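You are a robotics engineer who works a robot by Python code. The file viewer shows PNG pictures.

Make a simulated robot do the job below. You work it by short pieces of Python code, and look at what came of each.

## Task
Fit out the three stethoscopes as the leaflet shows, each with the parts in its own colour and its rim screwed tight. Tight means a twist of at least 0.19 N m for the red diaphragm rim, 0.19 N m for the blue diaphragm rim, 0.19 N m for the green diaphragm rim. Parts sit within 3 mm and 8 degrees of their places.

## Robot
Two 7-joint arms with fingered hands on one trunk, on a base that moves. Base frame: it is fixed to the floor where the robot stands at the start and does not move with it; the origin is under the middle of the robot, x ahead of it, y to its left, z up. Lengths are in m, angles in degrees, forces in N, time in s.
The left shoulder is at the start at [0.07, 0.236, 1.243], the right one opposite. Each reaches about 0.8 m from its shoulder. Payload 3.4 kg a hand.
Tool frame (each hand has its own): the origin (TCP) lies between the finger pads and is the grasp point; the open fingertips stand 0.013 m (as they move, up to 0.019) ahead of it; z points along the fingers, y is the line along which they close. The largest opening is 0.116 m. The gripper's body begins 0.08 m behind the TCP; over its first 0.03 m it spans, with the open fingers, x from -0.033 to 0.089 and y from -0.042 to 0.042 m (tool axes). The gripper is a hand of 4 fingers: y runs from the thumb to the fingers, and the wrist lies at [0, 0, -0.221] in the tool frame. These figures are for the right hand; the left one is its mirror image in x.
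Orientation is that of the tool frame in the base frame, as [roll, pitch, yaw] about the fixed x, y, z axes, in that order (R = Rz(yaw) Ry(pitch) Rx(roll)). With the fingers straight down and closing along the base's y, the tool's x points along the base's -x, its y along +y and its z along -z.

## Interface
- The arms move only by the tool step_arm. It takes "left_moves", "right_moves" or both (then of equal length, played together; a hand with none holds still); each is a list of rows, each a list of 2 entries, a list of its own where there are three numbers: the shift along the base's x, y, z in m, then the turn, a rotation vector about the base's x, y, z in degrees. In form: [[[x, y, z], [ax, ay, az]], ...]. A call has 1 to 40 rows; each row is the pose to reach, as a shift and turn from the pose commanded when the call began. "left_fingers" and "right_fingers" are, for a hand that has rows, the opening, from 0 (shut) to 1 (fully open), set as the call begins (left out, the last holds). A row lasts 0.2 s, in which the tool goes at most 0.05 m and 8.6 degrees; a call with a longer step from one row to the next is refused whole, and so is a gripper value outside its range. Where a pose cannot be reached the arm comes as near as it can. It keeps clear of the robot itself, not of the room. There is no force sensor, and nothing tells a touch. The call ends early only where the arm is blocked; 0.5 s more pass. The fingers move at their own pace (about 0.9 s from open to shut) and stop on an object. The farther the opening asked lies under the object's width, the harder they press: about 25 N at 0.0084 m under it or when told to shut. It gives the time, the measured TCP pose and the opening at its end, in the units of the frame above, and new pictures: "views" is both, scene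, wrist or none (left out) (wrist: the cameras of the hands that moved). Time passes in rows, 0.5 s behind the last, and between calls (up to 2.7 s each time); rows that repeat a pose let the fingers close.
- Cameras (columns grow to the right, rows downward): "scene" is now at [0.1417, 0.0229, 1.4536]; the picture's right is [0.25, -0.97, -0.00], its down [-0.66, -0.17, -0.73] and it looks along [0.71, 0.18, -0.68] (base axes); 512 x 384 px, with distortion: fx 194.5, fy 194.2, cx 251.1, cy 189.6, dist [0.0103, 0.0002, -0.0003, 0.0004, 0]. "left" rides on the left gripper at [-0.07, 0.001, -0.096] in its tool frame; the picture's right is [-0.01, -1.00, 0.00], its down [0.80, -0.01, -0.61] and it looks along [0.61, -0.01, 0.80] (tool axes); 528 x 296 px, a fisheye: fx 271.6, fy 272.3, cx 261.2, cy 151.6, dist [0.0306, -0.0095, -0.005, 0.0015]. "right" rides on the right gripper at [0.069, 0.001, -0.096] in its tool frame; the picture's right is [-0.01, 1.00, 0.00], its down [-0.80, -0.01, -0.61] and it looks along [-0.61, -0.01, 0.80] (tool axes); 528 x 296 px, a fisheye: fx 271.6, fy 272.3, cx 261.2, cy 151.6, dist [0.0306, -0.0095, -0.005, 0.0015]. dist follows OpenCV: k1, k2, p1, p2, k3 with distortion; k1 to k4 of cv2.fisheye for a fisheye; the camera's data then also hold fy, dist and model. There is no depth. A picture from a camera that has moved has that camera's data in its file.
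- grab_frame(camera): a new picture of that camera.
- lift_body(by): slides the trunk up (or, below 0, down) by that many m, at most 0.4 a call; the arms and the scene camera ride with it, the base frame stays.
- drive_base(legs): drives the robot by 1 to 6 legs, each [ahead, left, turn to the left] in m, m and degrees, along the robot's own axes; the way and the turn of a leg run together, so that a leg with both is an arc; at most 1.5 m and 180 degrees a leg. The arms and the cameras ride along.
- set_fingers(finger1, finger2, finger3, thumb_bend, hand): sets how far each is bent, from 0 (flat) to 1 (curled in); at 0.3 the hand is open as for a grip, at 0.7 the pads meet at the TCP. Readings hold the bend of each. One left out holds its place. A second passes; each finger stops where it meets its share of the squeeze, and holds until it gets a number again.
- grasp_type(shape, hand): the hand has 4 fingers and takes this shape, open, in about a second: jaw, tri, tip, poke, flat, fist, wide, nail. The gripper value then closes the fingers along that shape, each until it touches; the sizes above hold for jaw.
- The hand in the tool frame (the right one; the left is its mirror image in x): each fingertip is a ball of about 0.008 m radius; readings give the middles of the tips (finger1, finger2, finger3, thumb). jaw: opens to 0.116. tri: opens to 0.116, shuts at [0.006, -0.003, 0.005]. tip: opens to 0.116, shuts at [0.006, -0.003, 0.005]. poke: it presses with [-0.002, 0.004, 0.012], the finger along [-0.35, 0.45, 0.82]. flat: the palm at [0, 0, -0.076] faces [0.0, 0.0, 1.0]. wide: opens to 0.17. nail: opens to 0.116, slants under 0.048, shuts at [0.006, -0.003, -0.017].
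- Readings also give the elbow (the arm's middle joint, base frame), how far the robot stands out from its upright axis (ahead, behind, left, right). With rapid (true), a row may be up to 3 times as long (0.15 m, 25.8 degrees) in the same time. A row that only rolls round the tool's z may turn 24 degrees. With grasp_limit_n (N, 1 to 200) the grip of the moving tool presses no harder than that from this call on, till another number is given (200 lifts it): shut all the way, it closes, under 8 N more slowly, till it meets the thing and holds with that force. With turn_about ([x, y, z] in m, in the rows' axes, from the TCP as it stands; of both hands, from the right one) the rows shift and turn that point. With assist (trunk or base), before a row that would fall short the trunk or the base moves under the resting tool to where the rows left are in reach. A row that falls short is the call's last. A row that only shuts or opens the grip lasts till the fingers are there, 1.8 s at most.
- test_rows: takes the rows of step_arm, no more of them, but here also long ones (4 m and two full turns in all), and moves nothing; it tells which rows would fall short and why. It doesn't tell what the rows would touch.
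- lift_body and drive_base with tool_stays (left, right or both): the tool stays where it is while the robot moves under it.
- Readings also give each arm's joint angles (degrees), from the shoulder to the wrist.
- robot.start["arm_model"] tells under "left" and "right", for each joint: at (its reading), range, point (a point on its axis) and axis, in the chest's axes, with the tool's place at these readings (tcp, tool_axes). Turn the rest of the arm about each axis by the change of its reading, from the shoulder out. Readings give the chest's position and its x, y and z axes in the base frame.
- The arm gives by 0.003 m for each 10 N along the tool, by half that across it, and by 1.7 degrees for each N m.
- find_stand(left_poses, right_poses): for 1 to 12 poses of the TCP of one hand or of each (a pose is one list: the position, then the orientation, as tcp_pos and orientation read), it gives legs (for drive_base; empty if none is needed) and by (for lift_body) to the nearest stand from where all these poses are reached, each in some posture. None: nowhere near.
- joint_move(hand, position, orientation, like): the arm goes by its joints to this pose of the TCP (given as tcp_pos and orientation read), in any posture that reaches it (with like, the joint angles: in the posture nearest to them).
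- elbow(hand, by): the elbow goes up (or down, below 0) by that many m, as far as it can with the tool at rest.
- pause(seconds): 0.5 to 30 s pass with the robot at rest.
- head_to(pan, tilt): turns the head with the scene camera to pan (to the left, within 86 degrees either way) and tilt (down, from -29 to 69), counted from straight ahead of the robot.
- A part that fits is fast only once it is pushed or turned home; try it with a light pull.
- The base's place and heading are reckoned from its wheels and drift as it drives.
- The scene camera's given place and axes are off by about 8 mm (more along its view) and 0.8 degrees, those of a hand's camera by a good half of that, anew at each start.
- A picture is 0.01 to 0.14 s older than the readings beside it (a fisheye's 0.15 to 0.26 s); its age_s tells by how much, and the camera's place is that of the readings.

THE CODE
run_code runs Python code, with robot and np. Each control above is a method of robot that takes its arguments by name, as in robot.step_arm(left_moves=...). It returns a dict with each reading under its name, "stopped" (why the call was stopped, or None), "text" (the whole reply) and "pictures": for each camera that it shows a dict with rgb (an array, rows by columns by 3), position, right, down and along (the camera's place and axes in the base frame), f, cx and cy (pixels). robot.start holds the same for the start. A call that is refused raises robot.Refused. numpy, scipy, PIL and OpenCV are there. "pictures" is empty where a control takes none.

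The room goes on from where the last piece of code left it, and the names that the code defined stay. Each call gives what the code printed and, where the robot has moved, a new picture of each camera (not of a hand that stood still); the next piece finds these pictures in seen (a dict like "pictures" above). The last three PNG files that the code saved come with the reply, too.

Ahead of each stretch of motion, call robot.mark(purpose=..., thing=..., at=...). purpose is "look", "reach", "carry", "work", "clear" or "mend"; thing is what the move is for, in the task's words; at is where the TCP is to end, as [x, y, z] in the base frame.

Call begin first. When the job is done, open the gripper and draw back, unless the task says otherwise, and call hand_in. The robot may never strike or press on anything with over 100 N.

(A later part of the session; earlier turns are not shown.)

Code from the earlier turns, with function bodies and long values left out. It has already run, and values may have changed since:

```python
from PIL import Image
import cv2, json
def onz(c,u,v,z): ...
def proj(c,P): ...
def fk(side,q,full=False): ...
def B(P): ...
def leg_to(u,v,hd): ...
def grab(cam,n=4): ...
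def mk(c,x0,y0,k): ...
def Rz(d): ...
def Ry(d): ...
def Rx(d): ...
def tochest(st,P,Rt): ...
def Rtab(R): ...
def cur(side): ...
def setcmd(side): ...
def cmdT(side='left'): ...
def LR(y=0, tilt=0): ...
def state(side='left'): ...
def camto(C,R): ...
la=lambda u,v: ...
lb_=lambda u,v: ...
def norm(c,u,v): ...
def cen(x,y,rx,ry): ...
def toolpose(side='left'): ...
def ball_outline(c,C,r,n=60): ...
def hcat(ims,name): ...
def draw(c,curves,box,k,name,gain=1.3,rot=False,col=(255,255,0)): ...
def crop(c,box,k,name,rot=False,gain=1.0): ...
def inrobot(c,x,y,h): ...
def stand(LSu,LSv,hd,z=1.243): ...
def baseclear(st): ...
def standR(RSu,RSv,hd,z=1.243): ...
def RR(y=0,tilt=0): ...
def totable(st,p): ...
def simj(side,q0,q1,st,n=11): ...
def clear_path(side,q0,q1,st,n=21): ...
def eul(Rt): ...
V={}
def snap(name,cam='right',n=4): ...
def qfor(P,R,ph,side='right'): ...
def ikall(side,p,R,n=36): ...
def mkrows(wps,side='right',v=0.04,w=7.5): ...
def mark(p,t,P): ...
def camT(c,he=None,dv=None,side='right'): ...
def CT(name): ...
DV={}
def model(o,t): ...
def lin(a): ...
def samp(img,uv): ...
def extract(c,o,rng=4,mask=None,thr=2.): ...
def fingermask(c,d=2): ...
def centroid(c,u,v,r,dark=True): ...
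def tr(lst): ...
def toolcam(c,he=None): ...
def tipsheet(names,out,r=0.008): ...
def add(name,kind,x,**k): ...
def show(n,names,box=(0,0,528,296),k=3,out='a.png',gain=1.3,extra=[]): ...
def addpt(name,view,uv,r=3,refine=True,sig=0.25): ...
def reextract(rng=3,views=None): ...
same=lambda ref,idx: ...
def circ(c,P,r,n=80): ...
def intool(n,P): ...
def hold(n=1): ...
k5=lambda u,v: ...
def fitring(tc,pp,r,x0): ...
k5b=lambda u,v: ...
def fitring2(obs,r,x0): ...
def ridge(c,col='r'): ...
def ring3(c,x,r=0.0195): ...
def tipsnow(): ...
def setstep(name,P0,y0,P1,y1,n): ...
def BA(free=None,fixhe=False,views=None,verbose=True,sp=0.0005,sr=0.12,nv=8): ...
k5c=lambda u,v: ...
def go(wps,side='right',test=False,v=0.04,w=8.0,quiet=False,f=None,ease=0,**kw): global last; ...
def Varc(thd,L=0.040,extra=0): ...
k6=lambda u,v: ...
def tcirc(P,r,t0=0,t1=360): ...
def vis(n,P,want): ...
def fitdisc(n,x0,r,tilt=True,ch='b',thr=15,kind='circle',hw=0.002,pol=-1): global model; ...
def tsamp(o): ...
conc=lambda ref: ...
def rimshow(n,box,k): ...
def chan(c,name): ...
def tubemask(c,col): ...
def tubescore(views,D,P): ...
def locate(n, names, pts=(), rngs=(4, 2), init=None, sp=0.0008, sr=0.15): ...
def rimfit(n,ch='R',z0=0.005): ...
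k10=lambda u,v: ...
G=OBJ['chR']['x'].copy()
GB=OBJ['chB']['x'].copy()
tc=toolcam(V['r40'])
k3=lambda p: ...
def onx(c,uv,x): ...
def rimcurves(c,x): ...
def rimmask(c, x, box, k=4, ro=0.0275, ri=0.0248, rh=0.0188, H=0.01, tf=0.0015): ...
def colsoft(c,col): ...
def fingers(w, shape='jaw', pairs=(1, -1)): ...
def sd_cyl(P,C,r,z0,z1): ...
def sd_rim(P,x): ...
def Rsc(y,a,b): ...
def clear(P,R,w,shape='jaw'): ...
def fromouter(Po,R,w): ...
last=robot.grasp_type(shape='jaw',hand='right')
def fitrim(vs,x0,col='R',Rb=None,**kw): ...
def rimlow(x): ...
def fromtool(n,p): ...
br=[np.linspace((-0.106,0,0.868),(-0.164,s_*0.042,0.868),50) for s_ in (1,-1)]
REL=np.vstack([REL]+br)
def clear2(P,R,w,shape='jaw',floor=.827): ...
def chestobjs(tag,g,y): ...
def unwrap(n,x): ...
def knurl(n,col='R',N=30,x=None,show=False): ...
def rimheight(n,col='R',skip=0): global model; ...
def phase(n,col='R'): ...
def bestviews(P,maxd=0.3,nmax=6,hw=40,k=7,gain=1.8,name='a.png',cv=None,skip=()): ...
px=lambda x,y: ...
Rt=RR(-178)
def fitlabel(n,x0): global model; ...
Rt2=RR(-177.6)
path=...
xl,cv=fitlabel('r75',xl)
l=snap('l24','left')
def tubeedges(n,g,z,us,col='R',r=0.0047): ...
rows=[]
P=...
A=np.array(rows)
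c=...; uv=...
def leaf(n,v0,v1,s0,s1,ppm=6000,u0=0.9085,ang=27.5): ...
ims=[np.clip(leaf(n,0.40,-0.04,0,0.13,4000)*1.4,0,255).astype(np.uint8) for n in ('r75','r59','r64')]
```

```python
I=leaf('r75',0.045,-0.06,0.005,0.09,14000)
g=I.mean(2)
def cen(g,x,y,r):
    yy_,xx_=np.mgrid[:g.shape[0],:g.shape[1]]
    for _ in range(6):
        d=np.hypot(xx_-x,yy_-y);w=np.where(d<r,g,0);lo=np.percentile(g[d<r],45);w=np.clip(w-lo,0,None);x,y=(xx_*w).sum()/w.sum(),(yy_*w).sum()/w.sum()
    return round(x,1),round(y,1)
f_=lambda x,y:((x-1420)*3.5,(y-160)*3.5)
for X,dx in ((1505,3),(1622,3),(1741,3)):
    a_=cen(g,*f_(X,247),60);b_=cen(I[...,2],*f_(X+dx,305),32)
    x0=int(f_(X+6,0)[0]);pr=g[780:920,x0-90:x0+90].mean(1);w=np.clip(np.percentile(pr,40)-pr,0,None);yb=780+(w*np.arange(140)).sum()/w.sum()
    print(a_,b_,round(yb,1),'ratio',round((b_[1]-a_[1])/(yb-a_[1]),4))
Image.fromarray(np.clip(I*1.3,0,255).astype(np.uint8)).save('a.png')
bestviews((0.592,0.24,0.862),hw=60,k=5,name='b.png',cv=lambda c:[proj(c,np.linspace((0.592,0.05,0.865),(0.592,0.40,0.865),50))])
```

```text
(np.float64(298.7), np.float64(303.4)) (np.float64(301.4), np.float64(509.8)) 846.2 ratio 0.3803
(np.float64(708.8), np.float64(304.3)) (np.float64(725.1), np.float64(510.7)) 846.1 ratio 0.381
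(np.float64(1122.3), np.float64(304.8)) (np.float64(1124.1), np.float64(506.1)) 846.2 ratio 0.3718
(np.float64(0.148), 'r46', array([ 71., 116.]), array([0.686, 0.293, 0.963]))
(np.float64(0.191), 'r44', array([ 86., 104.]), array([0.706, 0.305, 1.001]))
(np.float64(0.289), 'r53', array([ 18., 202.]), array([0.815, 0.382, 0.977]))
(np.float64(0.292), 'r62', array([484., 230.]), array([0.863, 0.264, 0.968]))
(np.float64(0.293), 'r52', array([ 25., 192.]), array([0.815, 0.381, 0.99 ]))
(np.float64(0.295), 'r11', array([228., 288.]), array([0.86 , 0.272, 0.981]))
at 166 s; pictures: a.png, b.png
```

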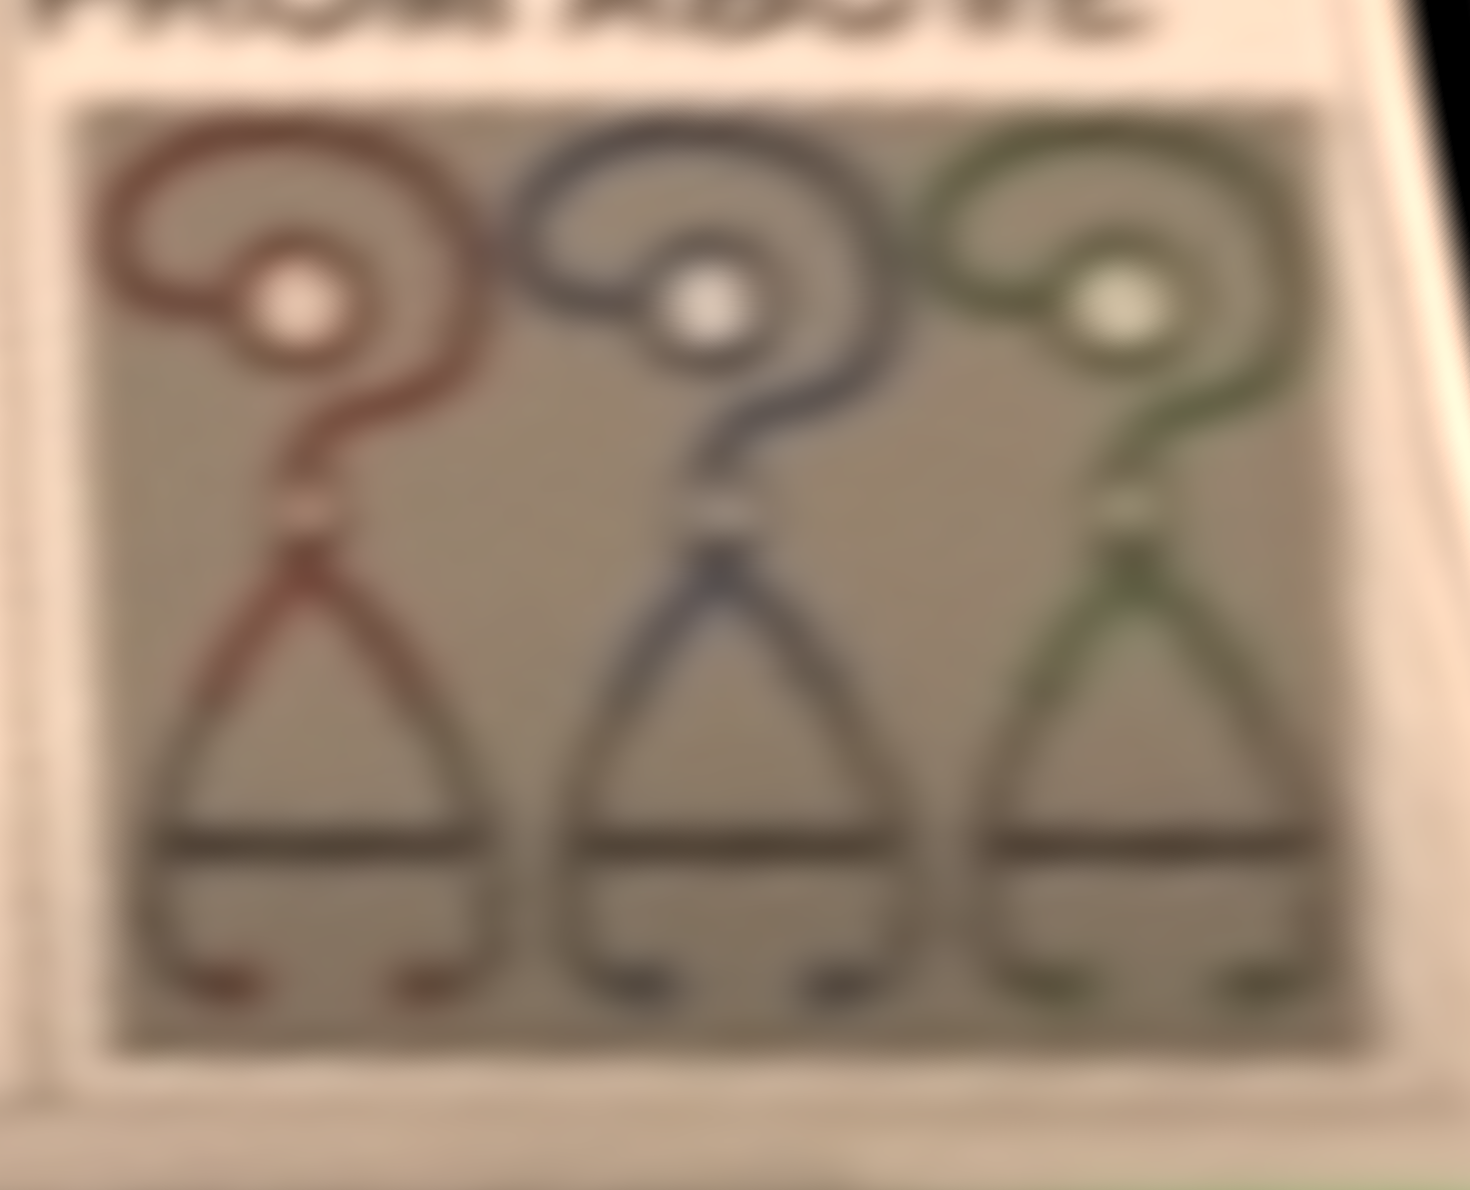

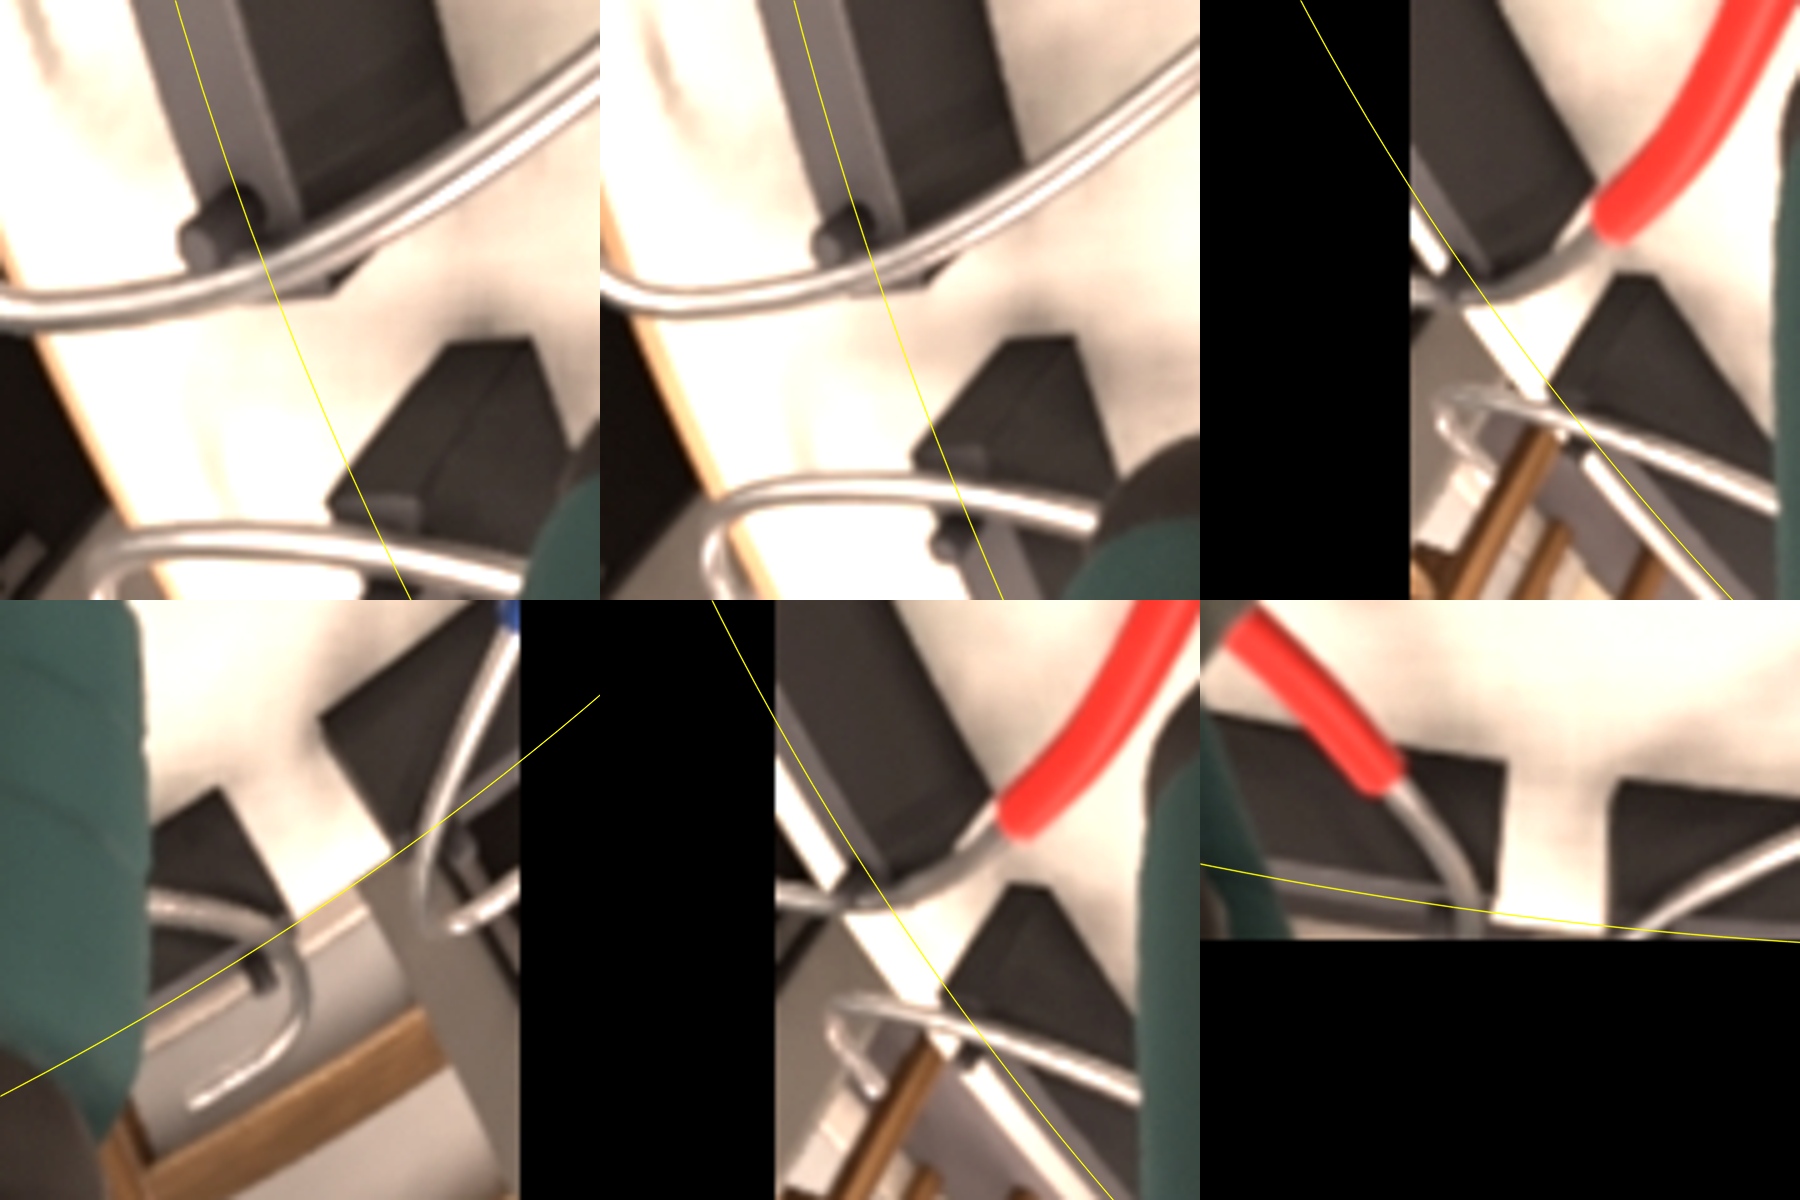

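```python
a_=np.clip(leaf('r41',0.26,0.08,0.085,0.20,6000)*1.4,0,255).astype(np.uint8)
b_=np.clip(leaf('r41',0.245,0.195,0.012,0.085,12000)*1.6,0,255).astype(np.uint8)
c_=np.clip(leaf('r41',0.155,0.115,0.095,0.135,20000)*1.4,0,255).astype(np.uint8)
hcat([Image.fromarray(b_),Image.fromarray(c_)],'a.png')
ims=[np.clip(leaf(n,0.36,-0.06,0.085,0.20,4000)*1.4,0,255).astype(np.uint8) for n in ('r42','r44','r49')]
Image.fromarray(np.vstack(ims)).save('b.png')
```

```text
at 166 s; pictures: a.png, b.png
```

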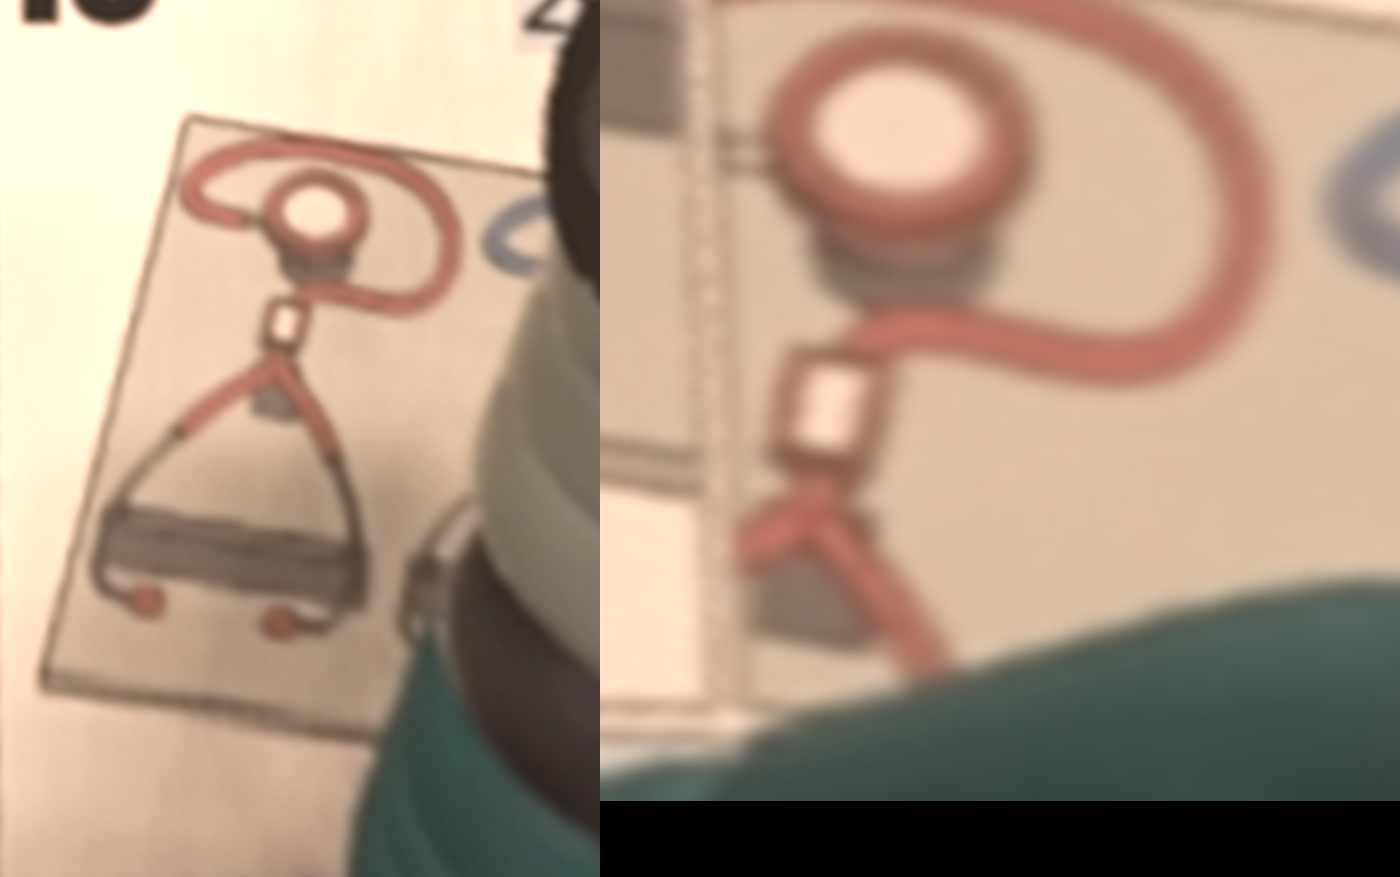

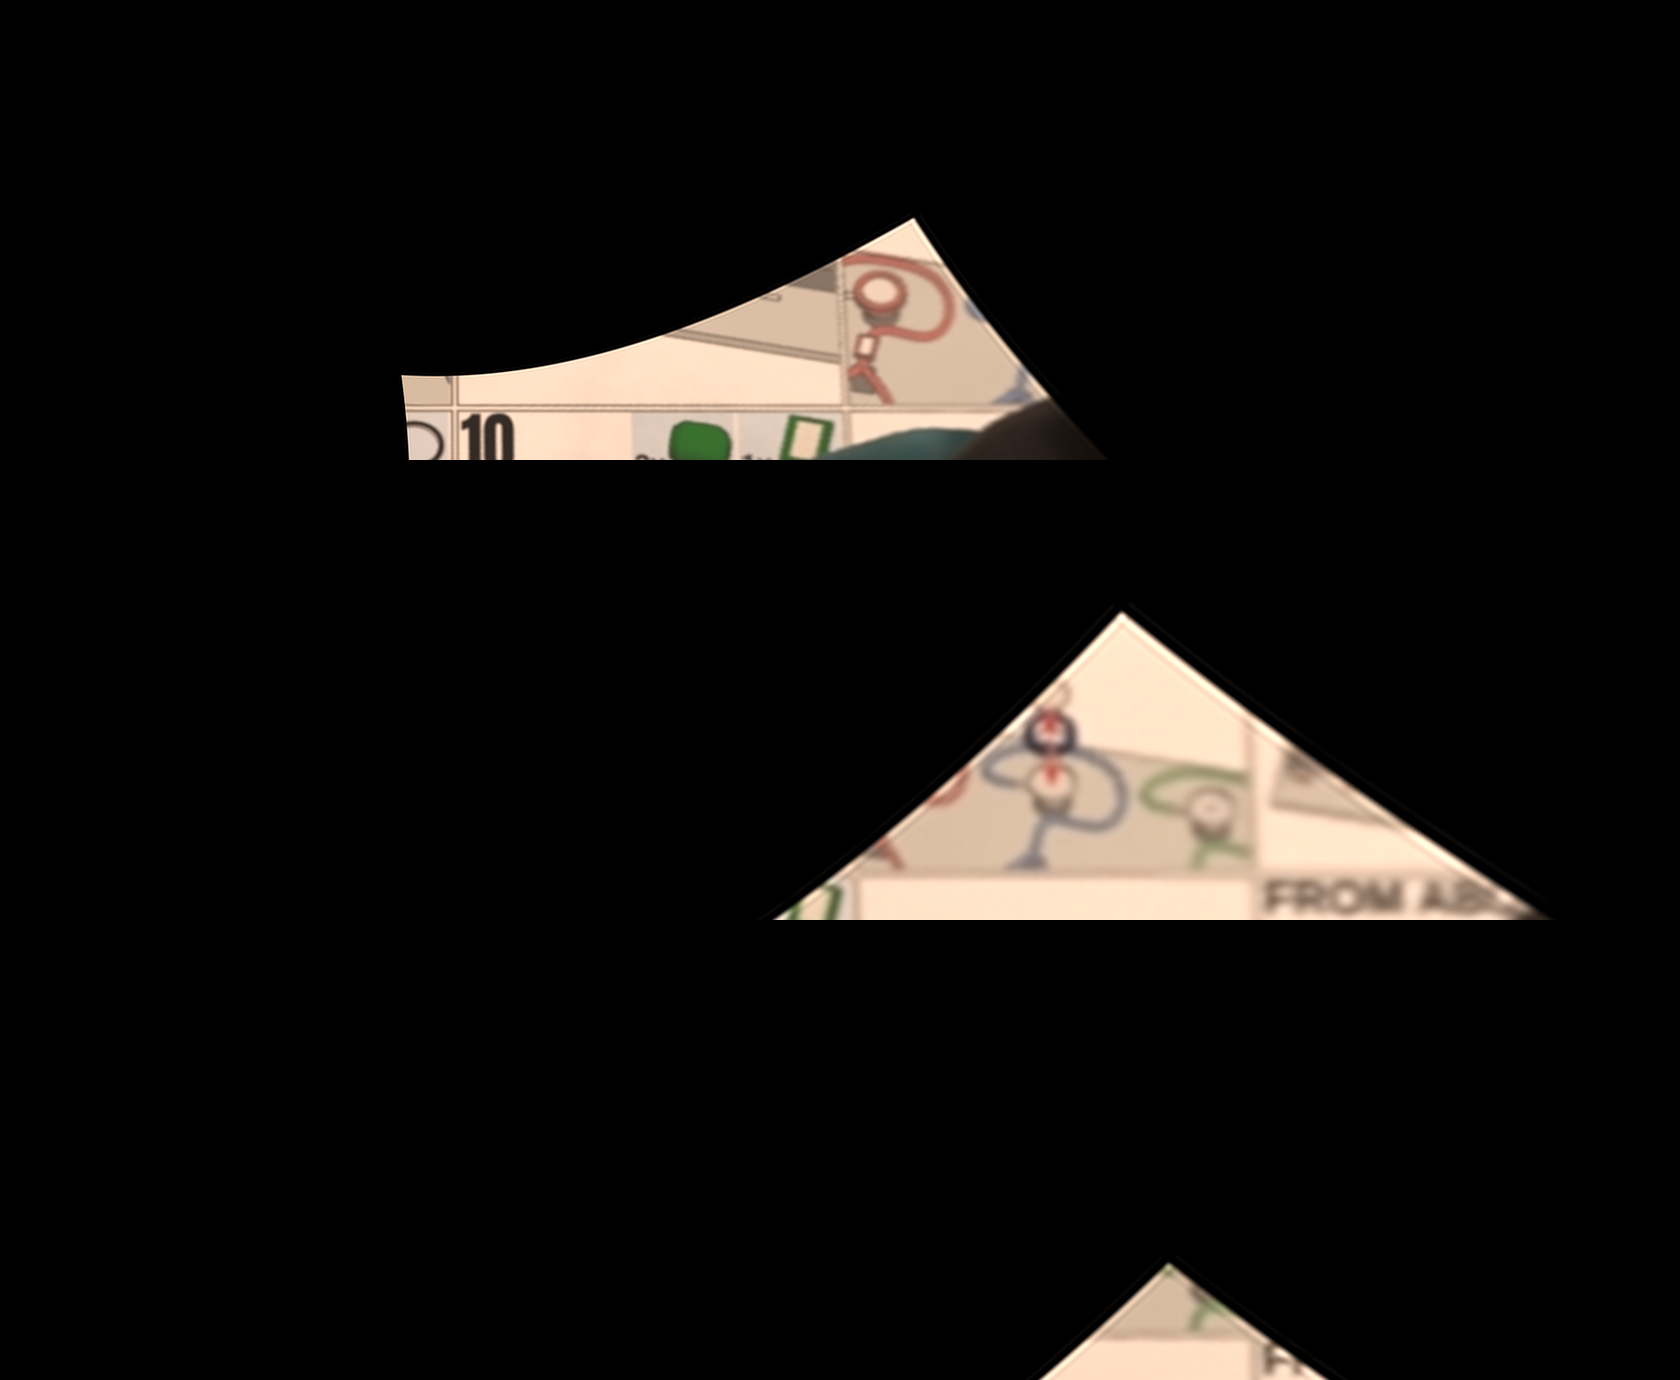

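```python
c=CT('r75');uv0=proj(c,(0.73,G[1],0.868))[0].astype(int)-[60,70]
for p in ((1443-1200,357),(1580-1200,362)):
    print(np.round(onz(tc,*((np.array(p)+.5)/5-.5+uv0),0.0163)*1e3,1))
TG=np.array([0.7308,0.3125,0.8754])
print(intool('r75',TG))
def vis2(n,P,Ptool,Rnew):
    # new commanded TCP so that the tool point Ptool lands on the table point P with orientation Rnew
    p,R=cmdT('right');return p+R@intool(n,P)-Rnew@np.array(Ptool)
Rt3=RR(-175.7)
P=vis2('r75',TG,(0.0004,0.0006,0.0016),Rt3);print(P)
go([(P+[0,0,0.0135],Rt3,0.008)],ease=1)
snap('r76');xl,cv=fitlabel('r76',xl)
uv=centroid(V['r76'],*proj(CT('r76'),GB)[0]+(np.array(uv) if False else 0),3.5)
locate('r76',['rimRed'],pts=[],rngs=(4,2,1.5),sp=0.0015,sr=0.1,init=DV['r75'])
print(intool('r76',TG));e=tubeedges('r76',G,0.8675,np.arange(0.714,0.73,0.002));print([np.round(intool('r76',t[0])*1e3,1) for t in e])
draw(V['r76'],[cv],(190,20,340,240),5,'a.png',gain=2.2)
l=snap('l25','left');crop(l,(120,20,190,70),14,'b.png',gain=1.6)
```

```text
[10.3 -4.7 16.3]
[ 9.6  8.  16.3]
[0.0023 0.0011 0.0228]
[0.7299 0.3128 0.8768]
t 166.6 stopped None tcpT [0.7289 0.3118 0.8904] err mm [-1.  -0.9  0.1] rot err [ 0.01 -0.1   0.  ] w 0.0185 q [46.0, 12.8, -44.9, 74.8, -141.0, 101.9, 157.3] elb [0.6171 0.0295 1.07  ] chest [0.2311 0.1095 1.2431]
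label in tool [-0.8  0.9  3.6] rot [2.9 0.4 4.3] n 28
r76 dv [ 2.9 -1.3 -0.9] [-0.01 -0.03 -0.02] {'rimRed': 48}
[0.0019 0.0012 0.0136]
[array([18.7,  2.1, 21.4]), array([16.7,  1.9, 21.4]), array([14.7,  1.8, 21.4]), array([12.7,  1.7, 21.4]), array([10.7,  1.5, 21.4]), array([ 8.8,  1.2, 21.4]), array([ 6.7,  1.8, 21.4])]
at 167 s; pictures: scene, right, a.png, b.png
```

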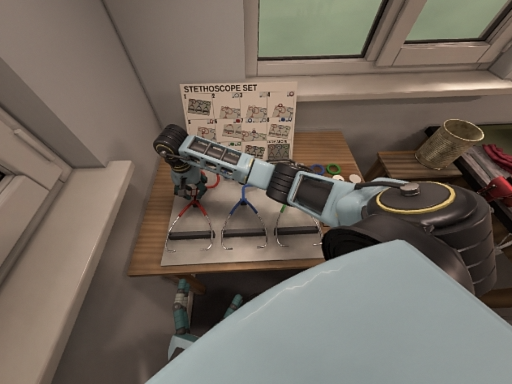

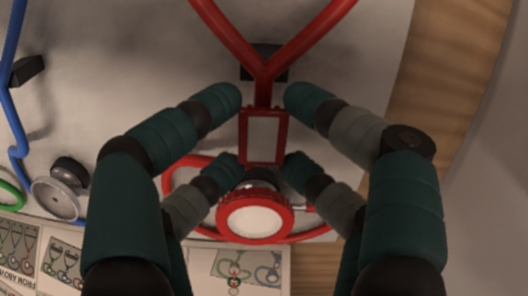

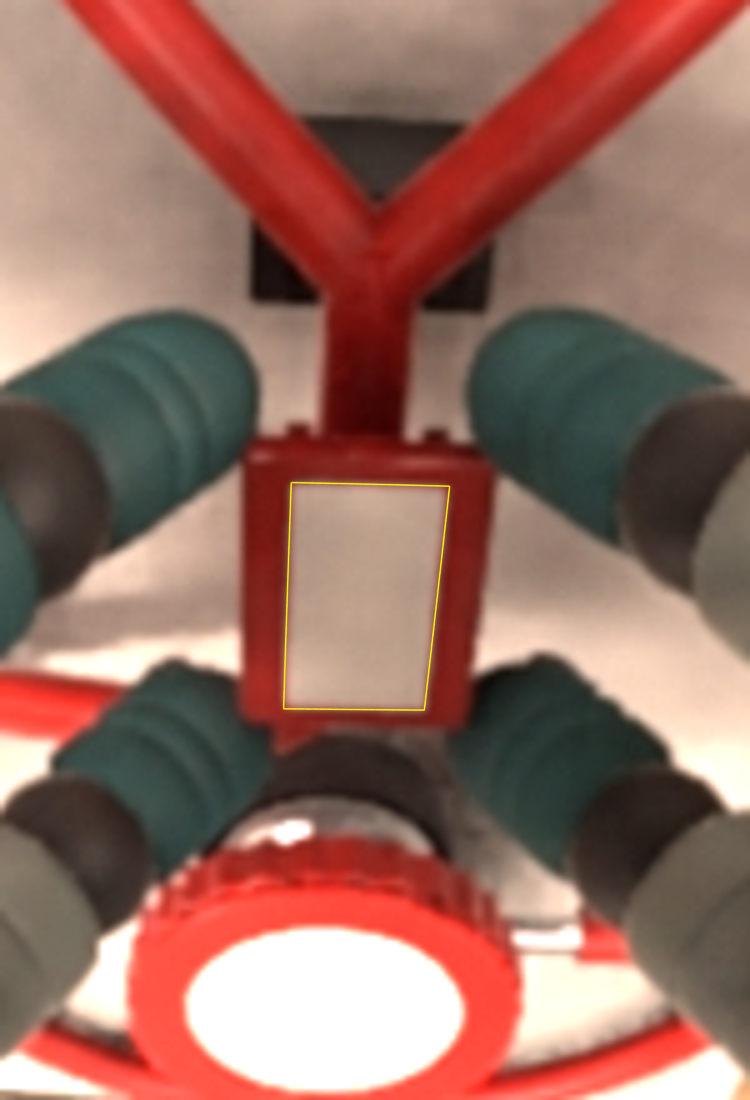

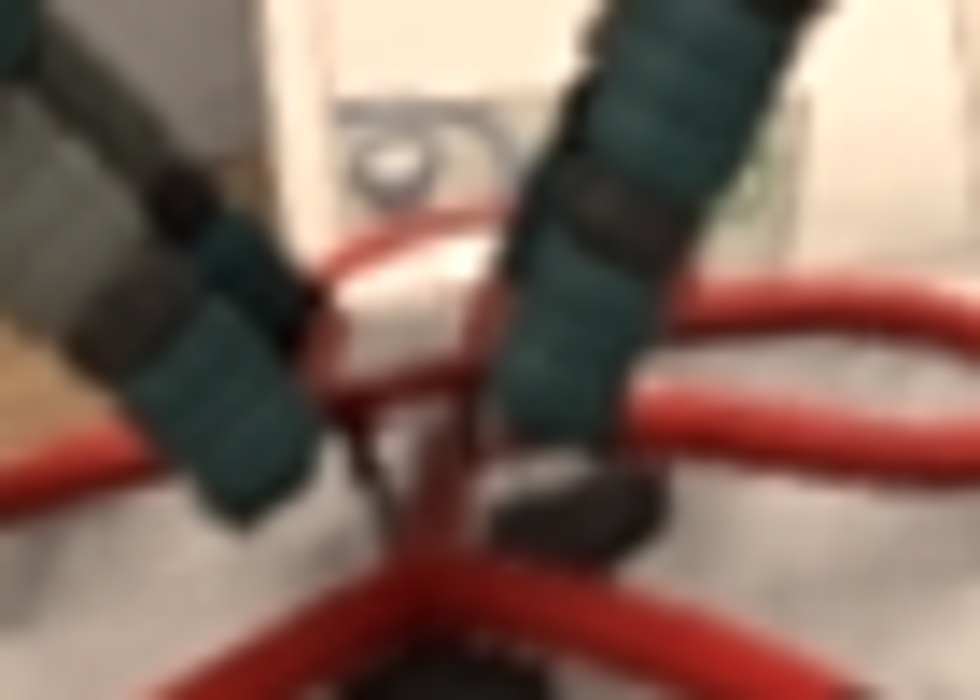

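```python
cr=onz(tc,190+375/5-.4,20+212/5-.4,0.0222);print('crotch in tool',np.round(cr*1e3,1))
print('r75',np.round(onz(CT('r75'),*((np.array([1516-1200,100])+.5)/5-.5+uv0),0.8675),4))
dx=(cr[0]-0.0285)-0.0004;print('dx',dx)
P,Rn=cmdT('right');P=P+Rn@np.array([dx,dx*0.075,0])
go([(P+[0,0,-0.005],Rn,0.0025),(P+[0,0,-0.0135],Rn,0.0043)],ease=1)
print(last['right_fingertips'])
snap('r77');xl,cv=fitlabel('r77',xl)
draw(V['r77'],[cv],(190,20,340,260),4,'a.png',gain=2.2)
l=snap('l26','left');crop(l,(120,20,190,70),14,'b.png',gain=1.6)
```

```text
crotch in tool [29.1  2.7 22.2]
r75 [0.7026 0.3127 0.8675]
dx 0.00016238700546117416
t 168.0 stopped None tcpT [0.7283 0.3125 0.879 ] err mm [-1.4 -0.3  2.2] rot err [ 0.01 -0.1   0.  ] w 0.0185 q [45.4, 12.6, -45.5, 73.5, -141.4, 100.2, 156.9] elb [0.6124 0.0317 1.0681] chest [0.2311 0.1094 1.2431]
[[0.0187, 0.0169, 0.0036], [-0.0194, 0.0159, 0.0034], [-0.0188, -0.0158, 0.0038], [0.0193, -0.0165, 0.0037]]
label in tool [-0.8  0.9  3.6] rot [3.  0.2 4.5] n 28
at 168 s; pictures: scene, right, a.png, b.png
```

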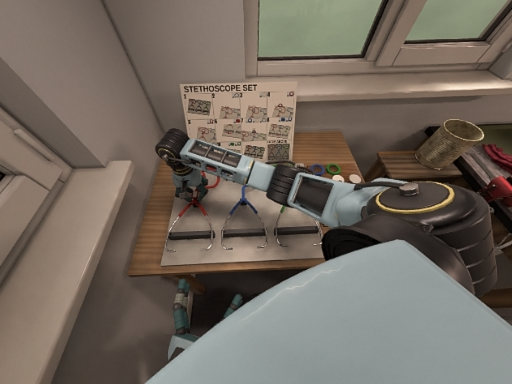

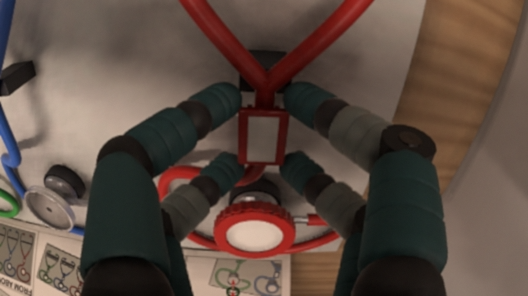

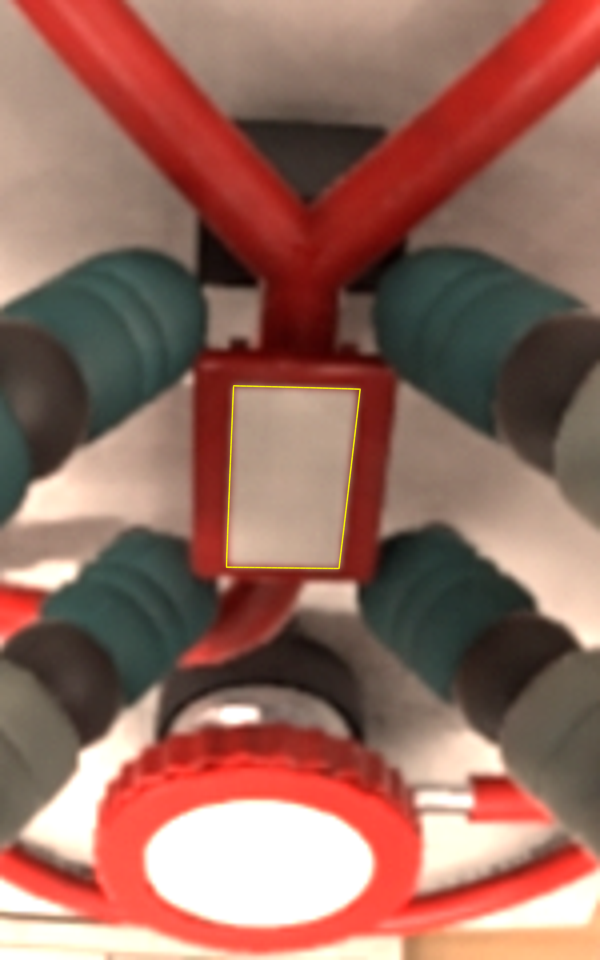

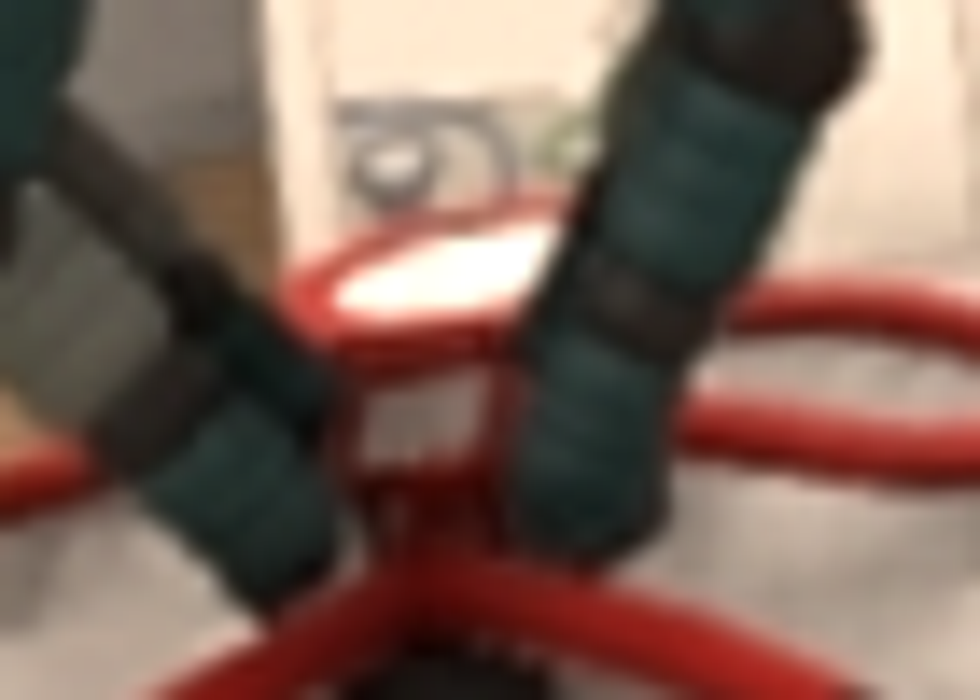

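```python
mark('work','red tag',(0.7305,0.3125,0.875))
P,Rn=cmdT('right')
go([(P,Rn),(P+[0,0,-0.003],Rn,0.0015)],grasp_limit_n=6)
print(last['right_fingertips'])
snap('r78');xl,cv=fitlabel('r78',xl)
for n in ('r77','r78'):
    locate(n,['rimRed'],rngs=(4,2,1.5),sp=0.0015,sr=0.1,init=DV['r76']);print(intool(n,TG))
draw(V['r78'],[cv],(190,20,340,260),4,'a.png',gain=2.2)
l=snap('l27','left');crop(l,(120,20,190,70),14,'b.png',gain=1.6)
```

```text
t 168.7 stopped None tcpT [0.7301 0.3129 0.8775] err mm [0.4 0.1 3.7] rot err [ 0.11 -0.19  0.1 ] w 0.0183 q [45.4, 12.6, -45.5, 73.2, -141.5, 99.9, 156.7] elb [0.6126 0.0313 1.0686] chest [0.2305 0.1091 1.2432]
[[0.0189, 0.0156, 0.0048], [-0.0185, 0.0147, 0.0038], [-0.0188, -0.0158, 0.0038], [0.0187, -0.0137, 0.0036]]
label in tool [-1.2  0.7  3. ] rot [1.1 0.3 6. ] n 28
r77 dv [ 2.1 -0.2 -0.2] [ 0.   -0.05 -0.  ] {'rimRed': 48}
[0.0006 0.0014 0.0029]
r78 dv [ 2.1 -0.1 -0.1] [-0.   -0.05 -0.  ] {'rimRed': 48}
[0.0007 0.0009 0.001 ]
at 169 s; pictures: scene, a.png, b.png
```

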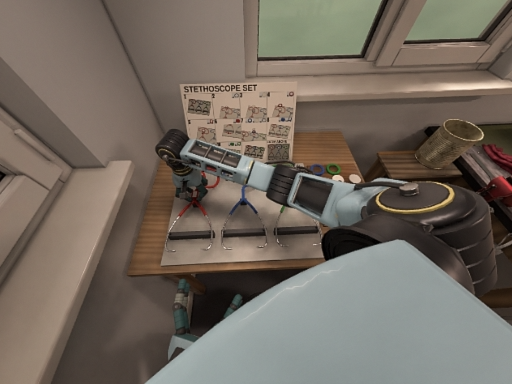

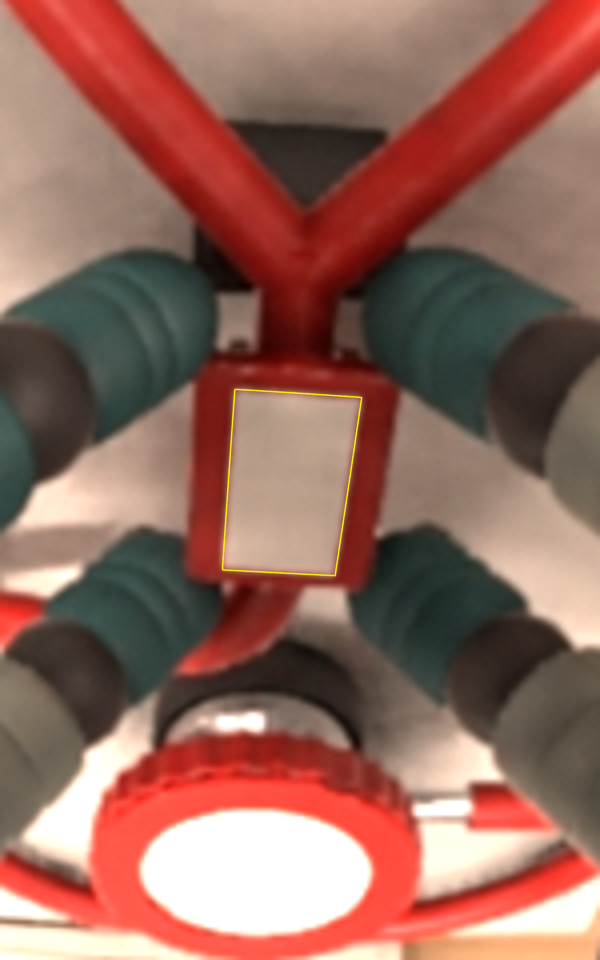

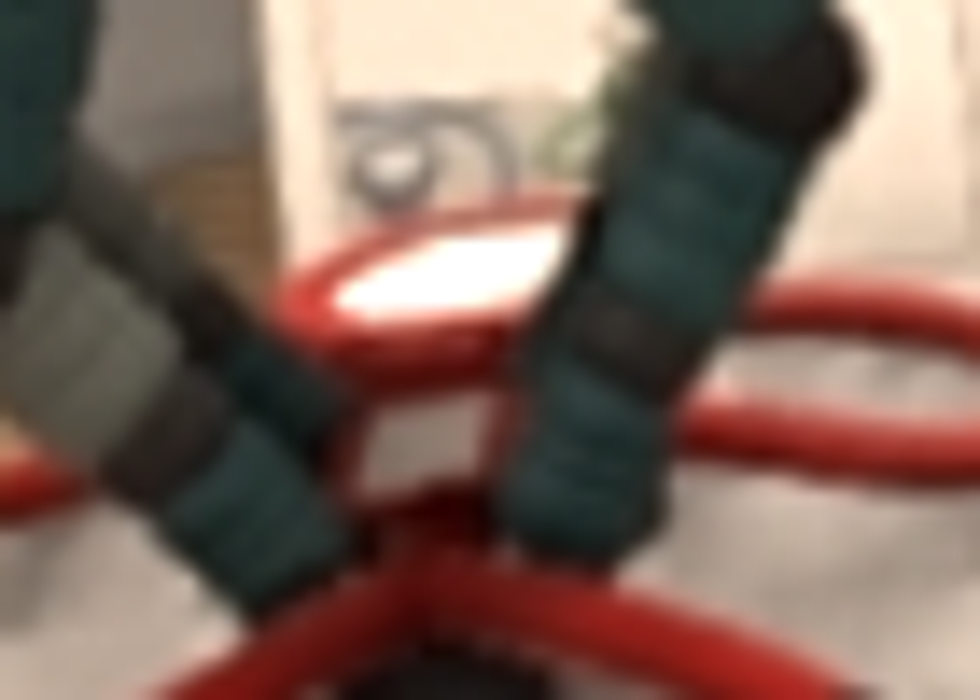

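```python
P,Rn=cmdT('right')
go([(P+[0,0,0.0075],Rn,0.0025)],grasp_limit_n=1.5,ease=1)
print(last['right_fingertips'])
snap('r79');xl,cv=fitlabel('r79',xl)
locate('r79',['rimRed'],rngs=(4,2,1.5),sp=0.0015,sr=0.1,init=DV['r78']);print(intool('r79',TG))
draw(V['r79'],[cv],(190,20,340,260),4,'a.png',gain=2.2)
l=snap('l28','left');crop(l,(120,20,190,70),14,'b.png',gain=1.6)
```

```text
t 169.8 stopped None tcpT [0.728  0.3127 0.8819] err mm [-1.7 -0.1  0.6] rot err [ 0.01 -0.1   0.  ] w 0.0183 q [45.5, 12.7, -45.4, 74.0, -141.3, 100.6, 157.1] elb [0.6162 0.0301 1.0692] chest [0.2313 0.1097 1.243 ]
[[0.0194, 0.0172, 0.004], [-0.0189, 0.0168, 0.0036], [-0.0192, -0.016, 0.0051], [0.0183, -0.0155, 0.0039]]
label in tool [-1.6  0.9  5.9] rot [-0.  -0.1  5.9] n 28
r79 dv [ 3.   0.4 -0.8] [ 0.   -0.04  0.  ] {'rimRed': 48}
[0.     0.001  0.0039]
at 170 s; pictures: scene, right, a.png, b.png
```

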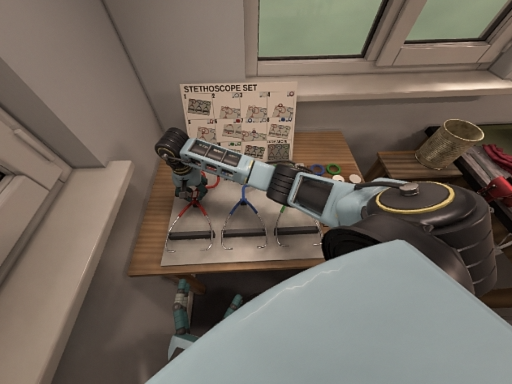

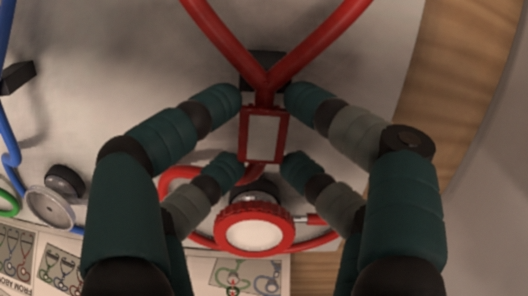

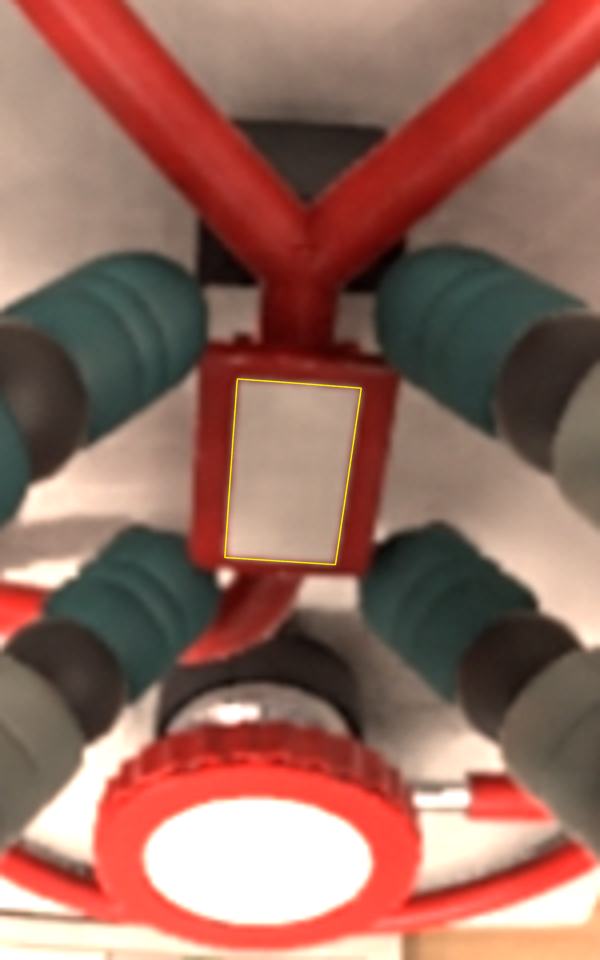

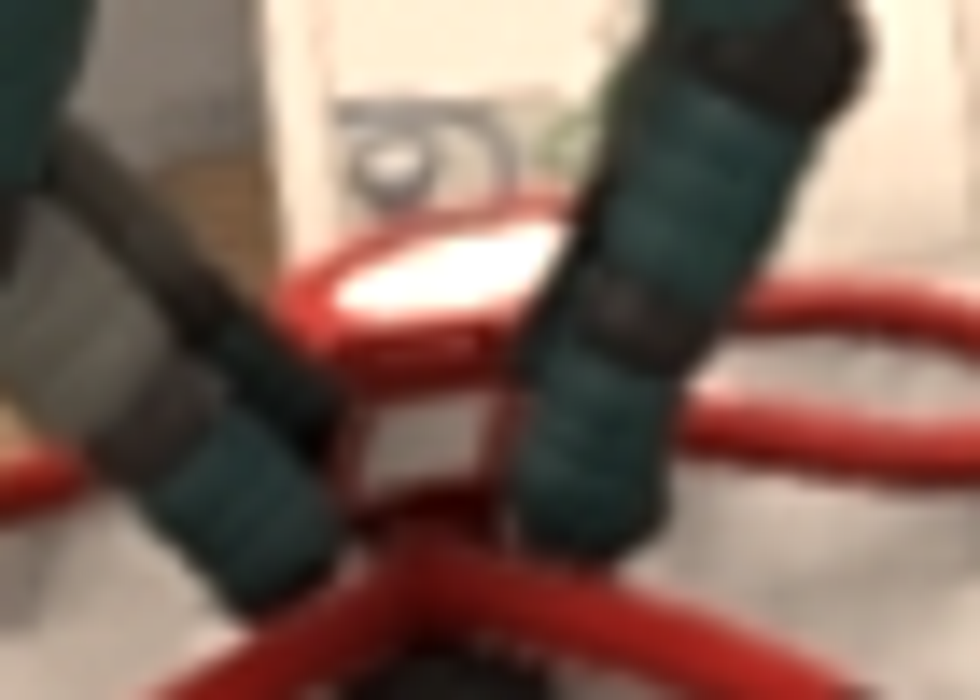

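```python
def bestviews(P,maxd=0.3,nmax=6,hw=40,k=7,gain=1.8,name='a.png',cv=None,skip=(),only=None,sep=0.012):
    cand=[];P=np.array(P)
    for n in (only or V):
        if (only or n[0]=='r') and n[1:].isdigit() and n not in skip:
            c=CT(n);uv=proj(c,P)[0];d=np.linalg.norm(P-c['position'])
            if 3<uv[0]<525 and 3<uv[1]<293 and d<maxd and (P-c['position'])@c['along']>0:
                m=fingermask(V[n],0);u_,v_=uv.astype(int)
                if m[max(v_-6,0):v_+6,max(u_-6,0):u_+6].mean()<0.2 and all(np.linalg.norm(c['position']-t[3])>sep for t in cand): cand.append((round(d,3),n,np.round(uv),np.round(c['position'],3)))
    cand.sort(key=lambda t:t[0]);cand=cand[:nmax];ims=[]
    global PX;PX=[]
    for i,(d,n,uv,p) in enumerate(cand):
        u_,v_=uv.astype(int);ims.append(np.array(draw(V[n],cv(CT(n)) if cv else [],(u_-hw,v_-hw,u_+hw,v_+hw),k,None,gain=gain)));print(i,n,d,uv,p);PX.append((n,u_-hw,v_-hw,k,2*hw*k))
    while len(ims)<6: ims.append(ims[0]*0)
    Image.fromarray(np.vstack([np.hstack(ims[:3]),np.hstack(ims[3:])])).save(name)
def pk(x,y):
    S_=PX[0][4];i=int(x//S_)+3*int(y//S_);n,a_,b_,k,_=PX[i];return n,(a_+(x%S_+.5)/k-.5,b_+(y%S_+.5)/k-.5)
bestviews((0.537,0.2763,0.868),maxd=0.4,hw=30,k=9,gain=1.2,cv=lambda c:[proj(c,(0.537,0.2763,0.868))])
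```

```text
0 r44 0.217 [ 9. 70.] [0.706 0.305 1.001]
1 r62 0.341 [463. 268.] [0.863 0.264 0.968]
2 r0 0.396 [366.   9.] [0.579 0.133 1.235]
at 170 s; pictures: a.png
```

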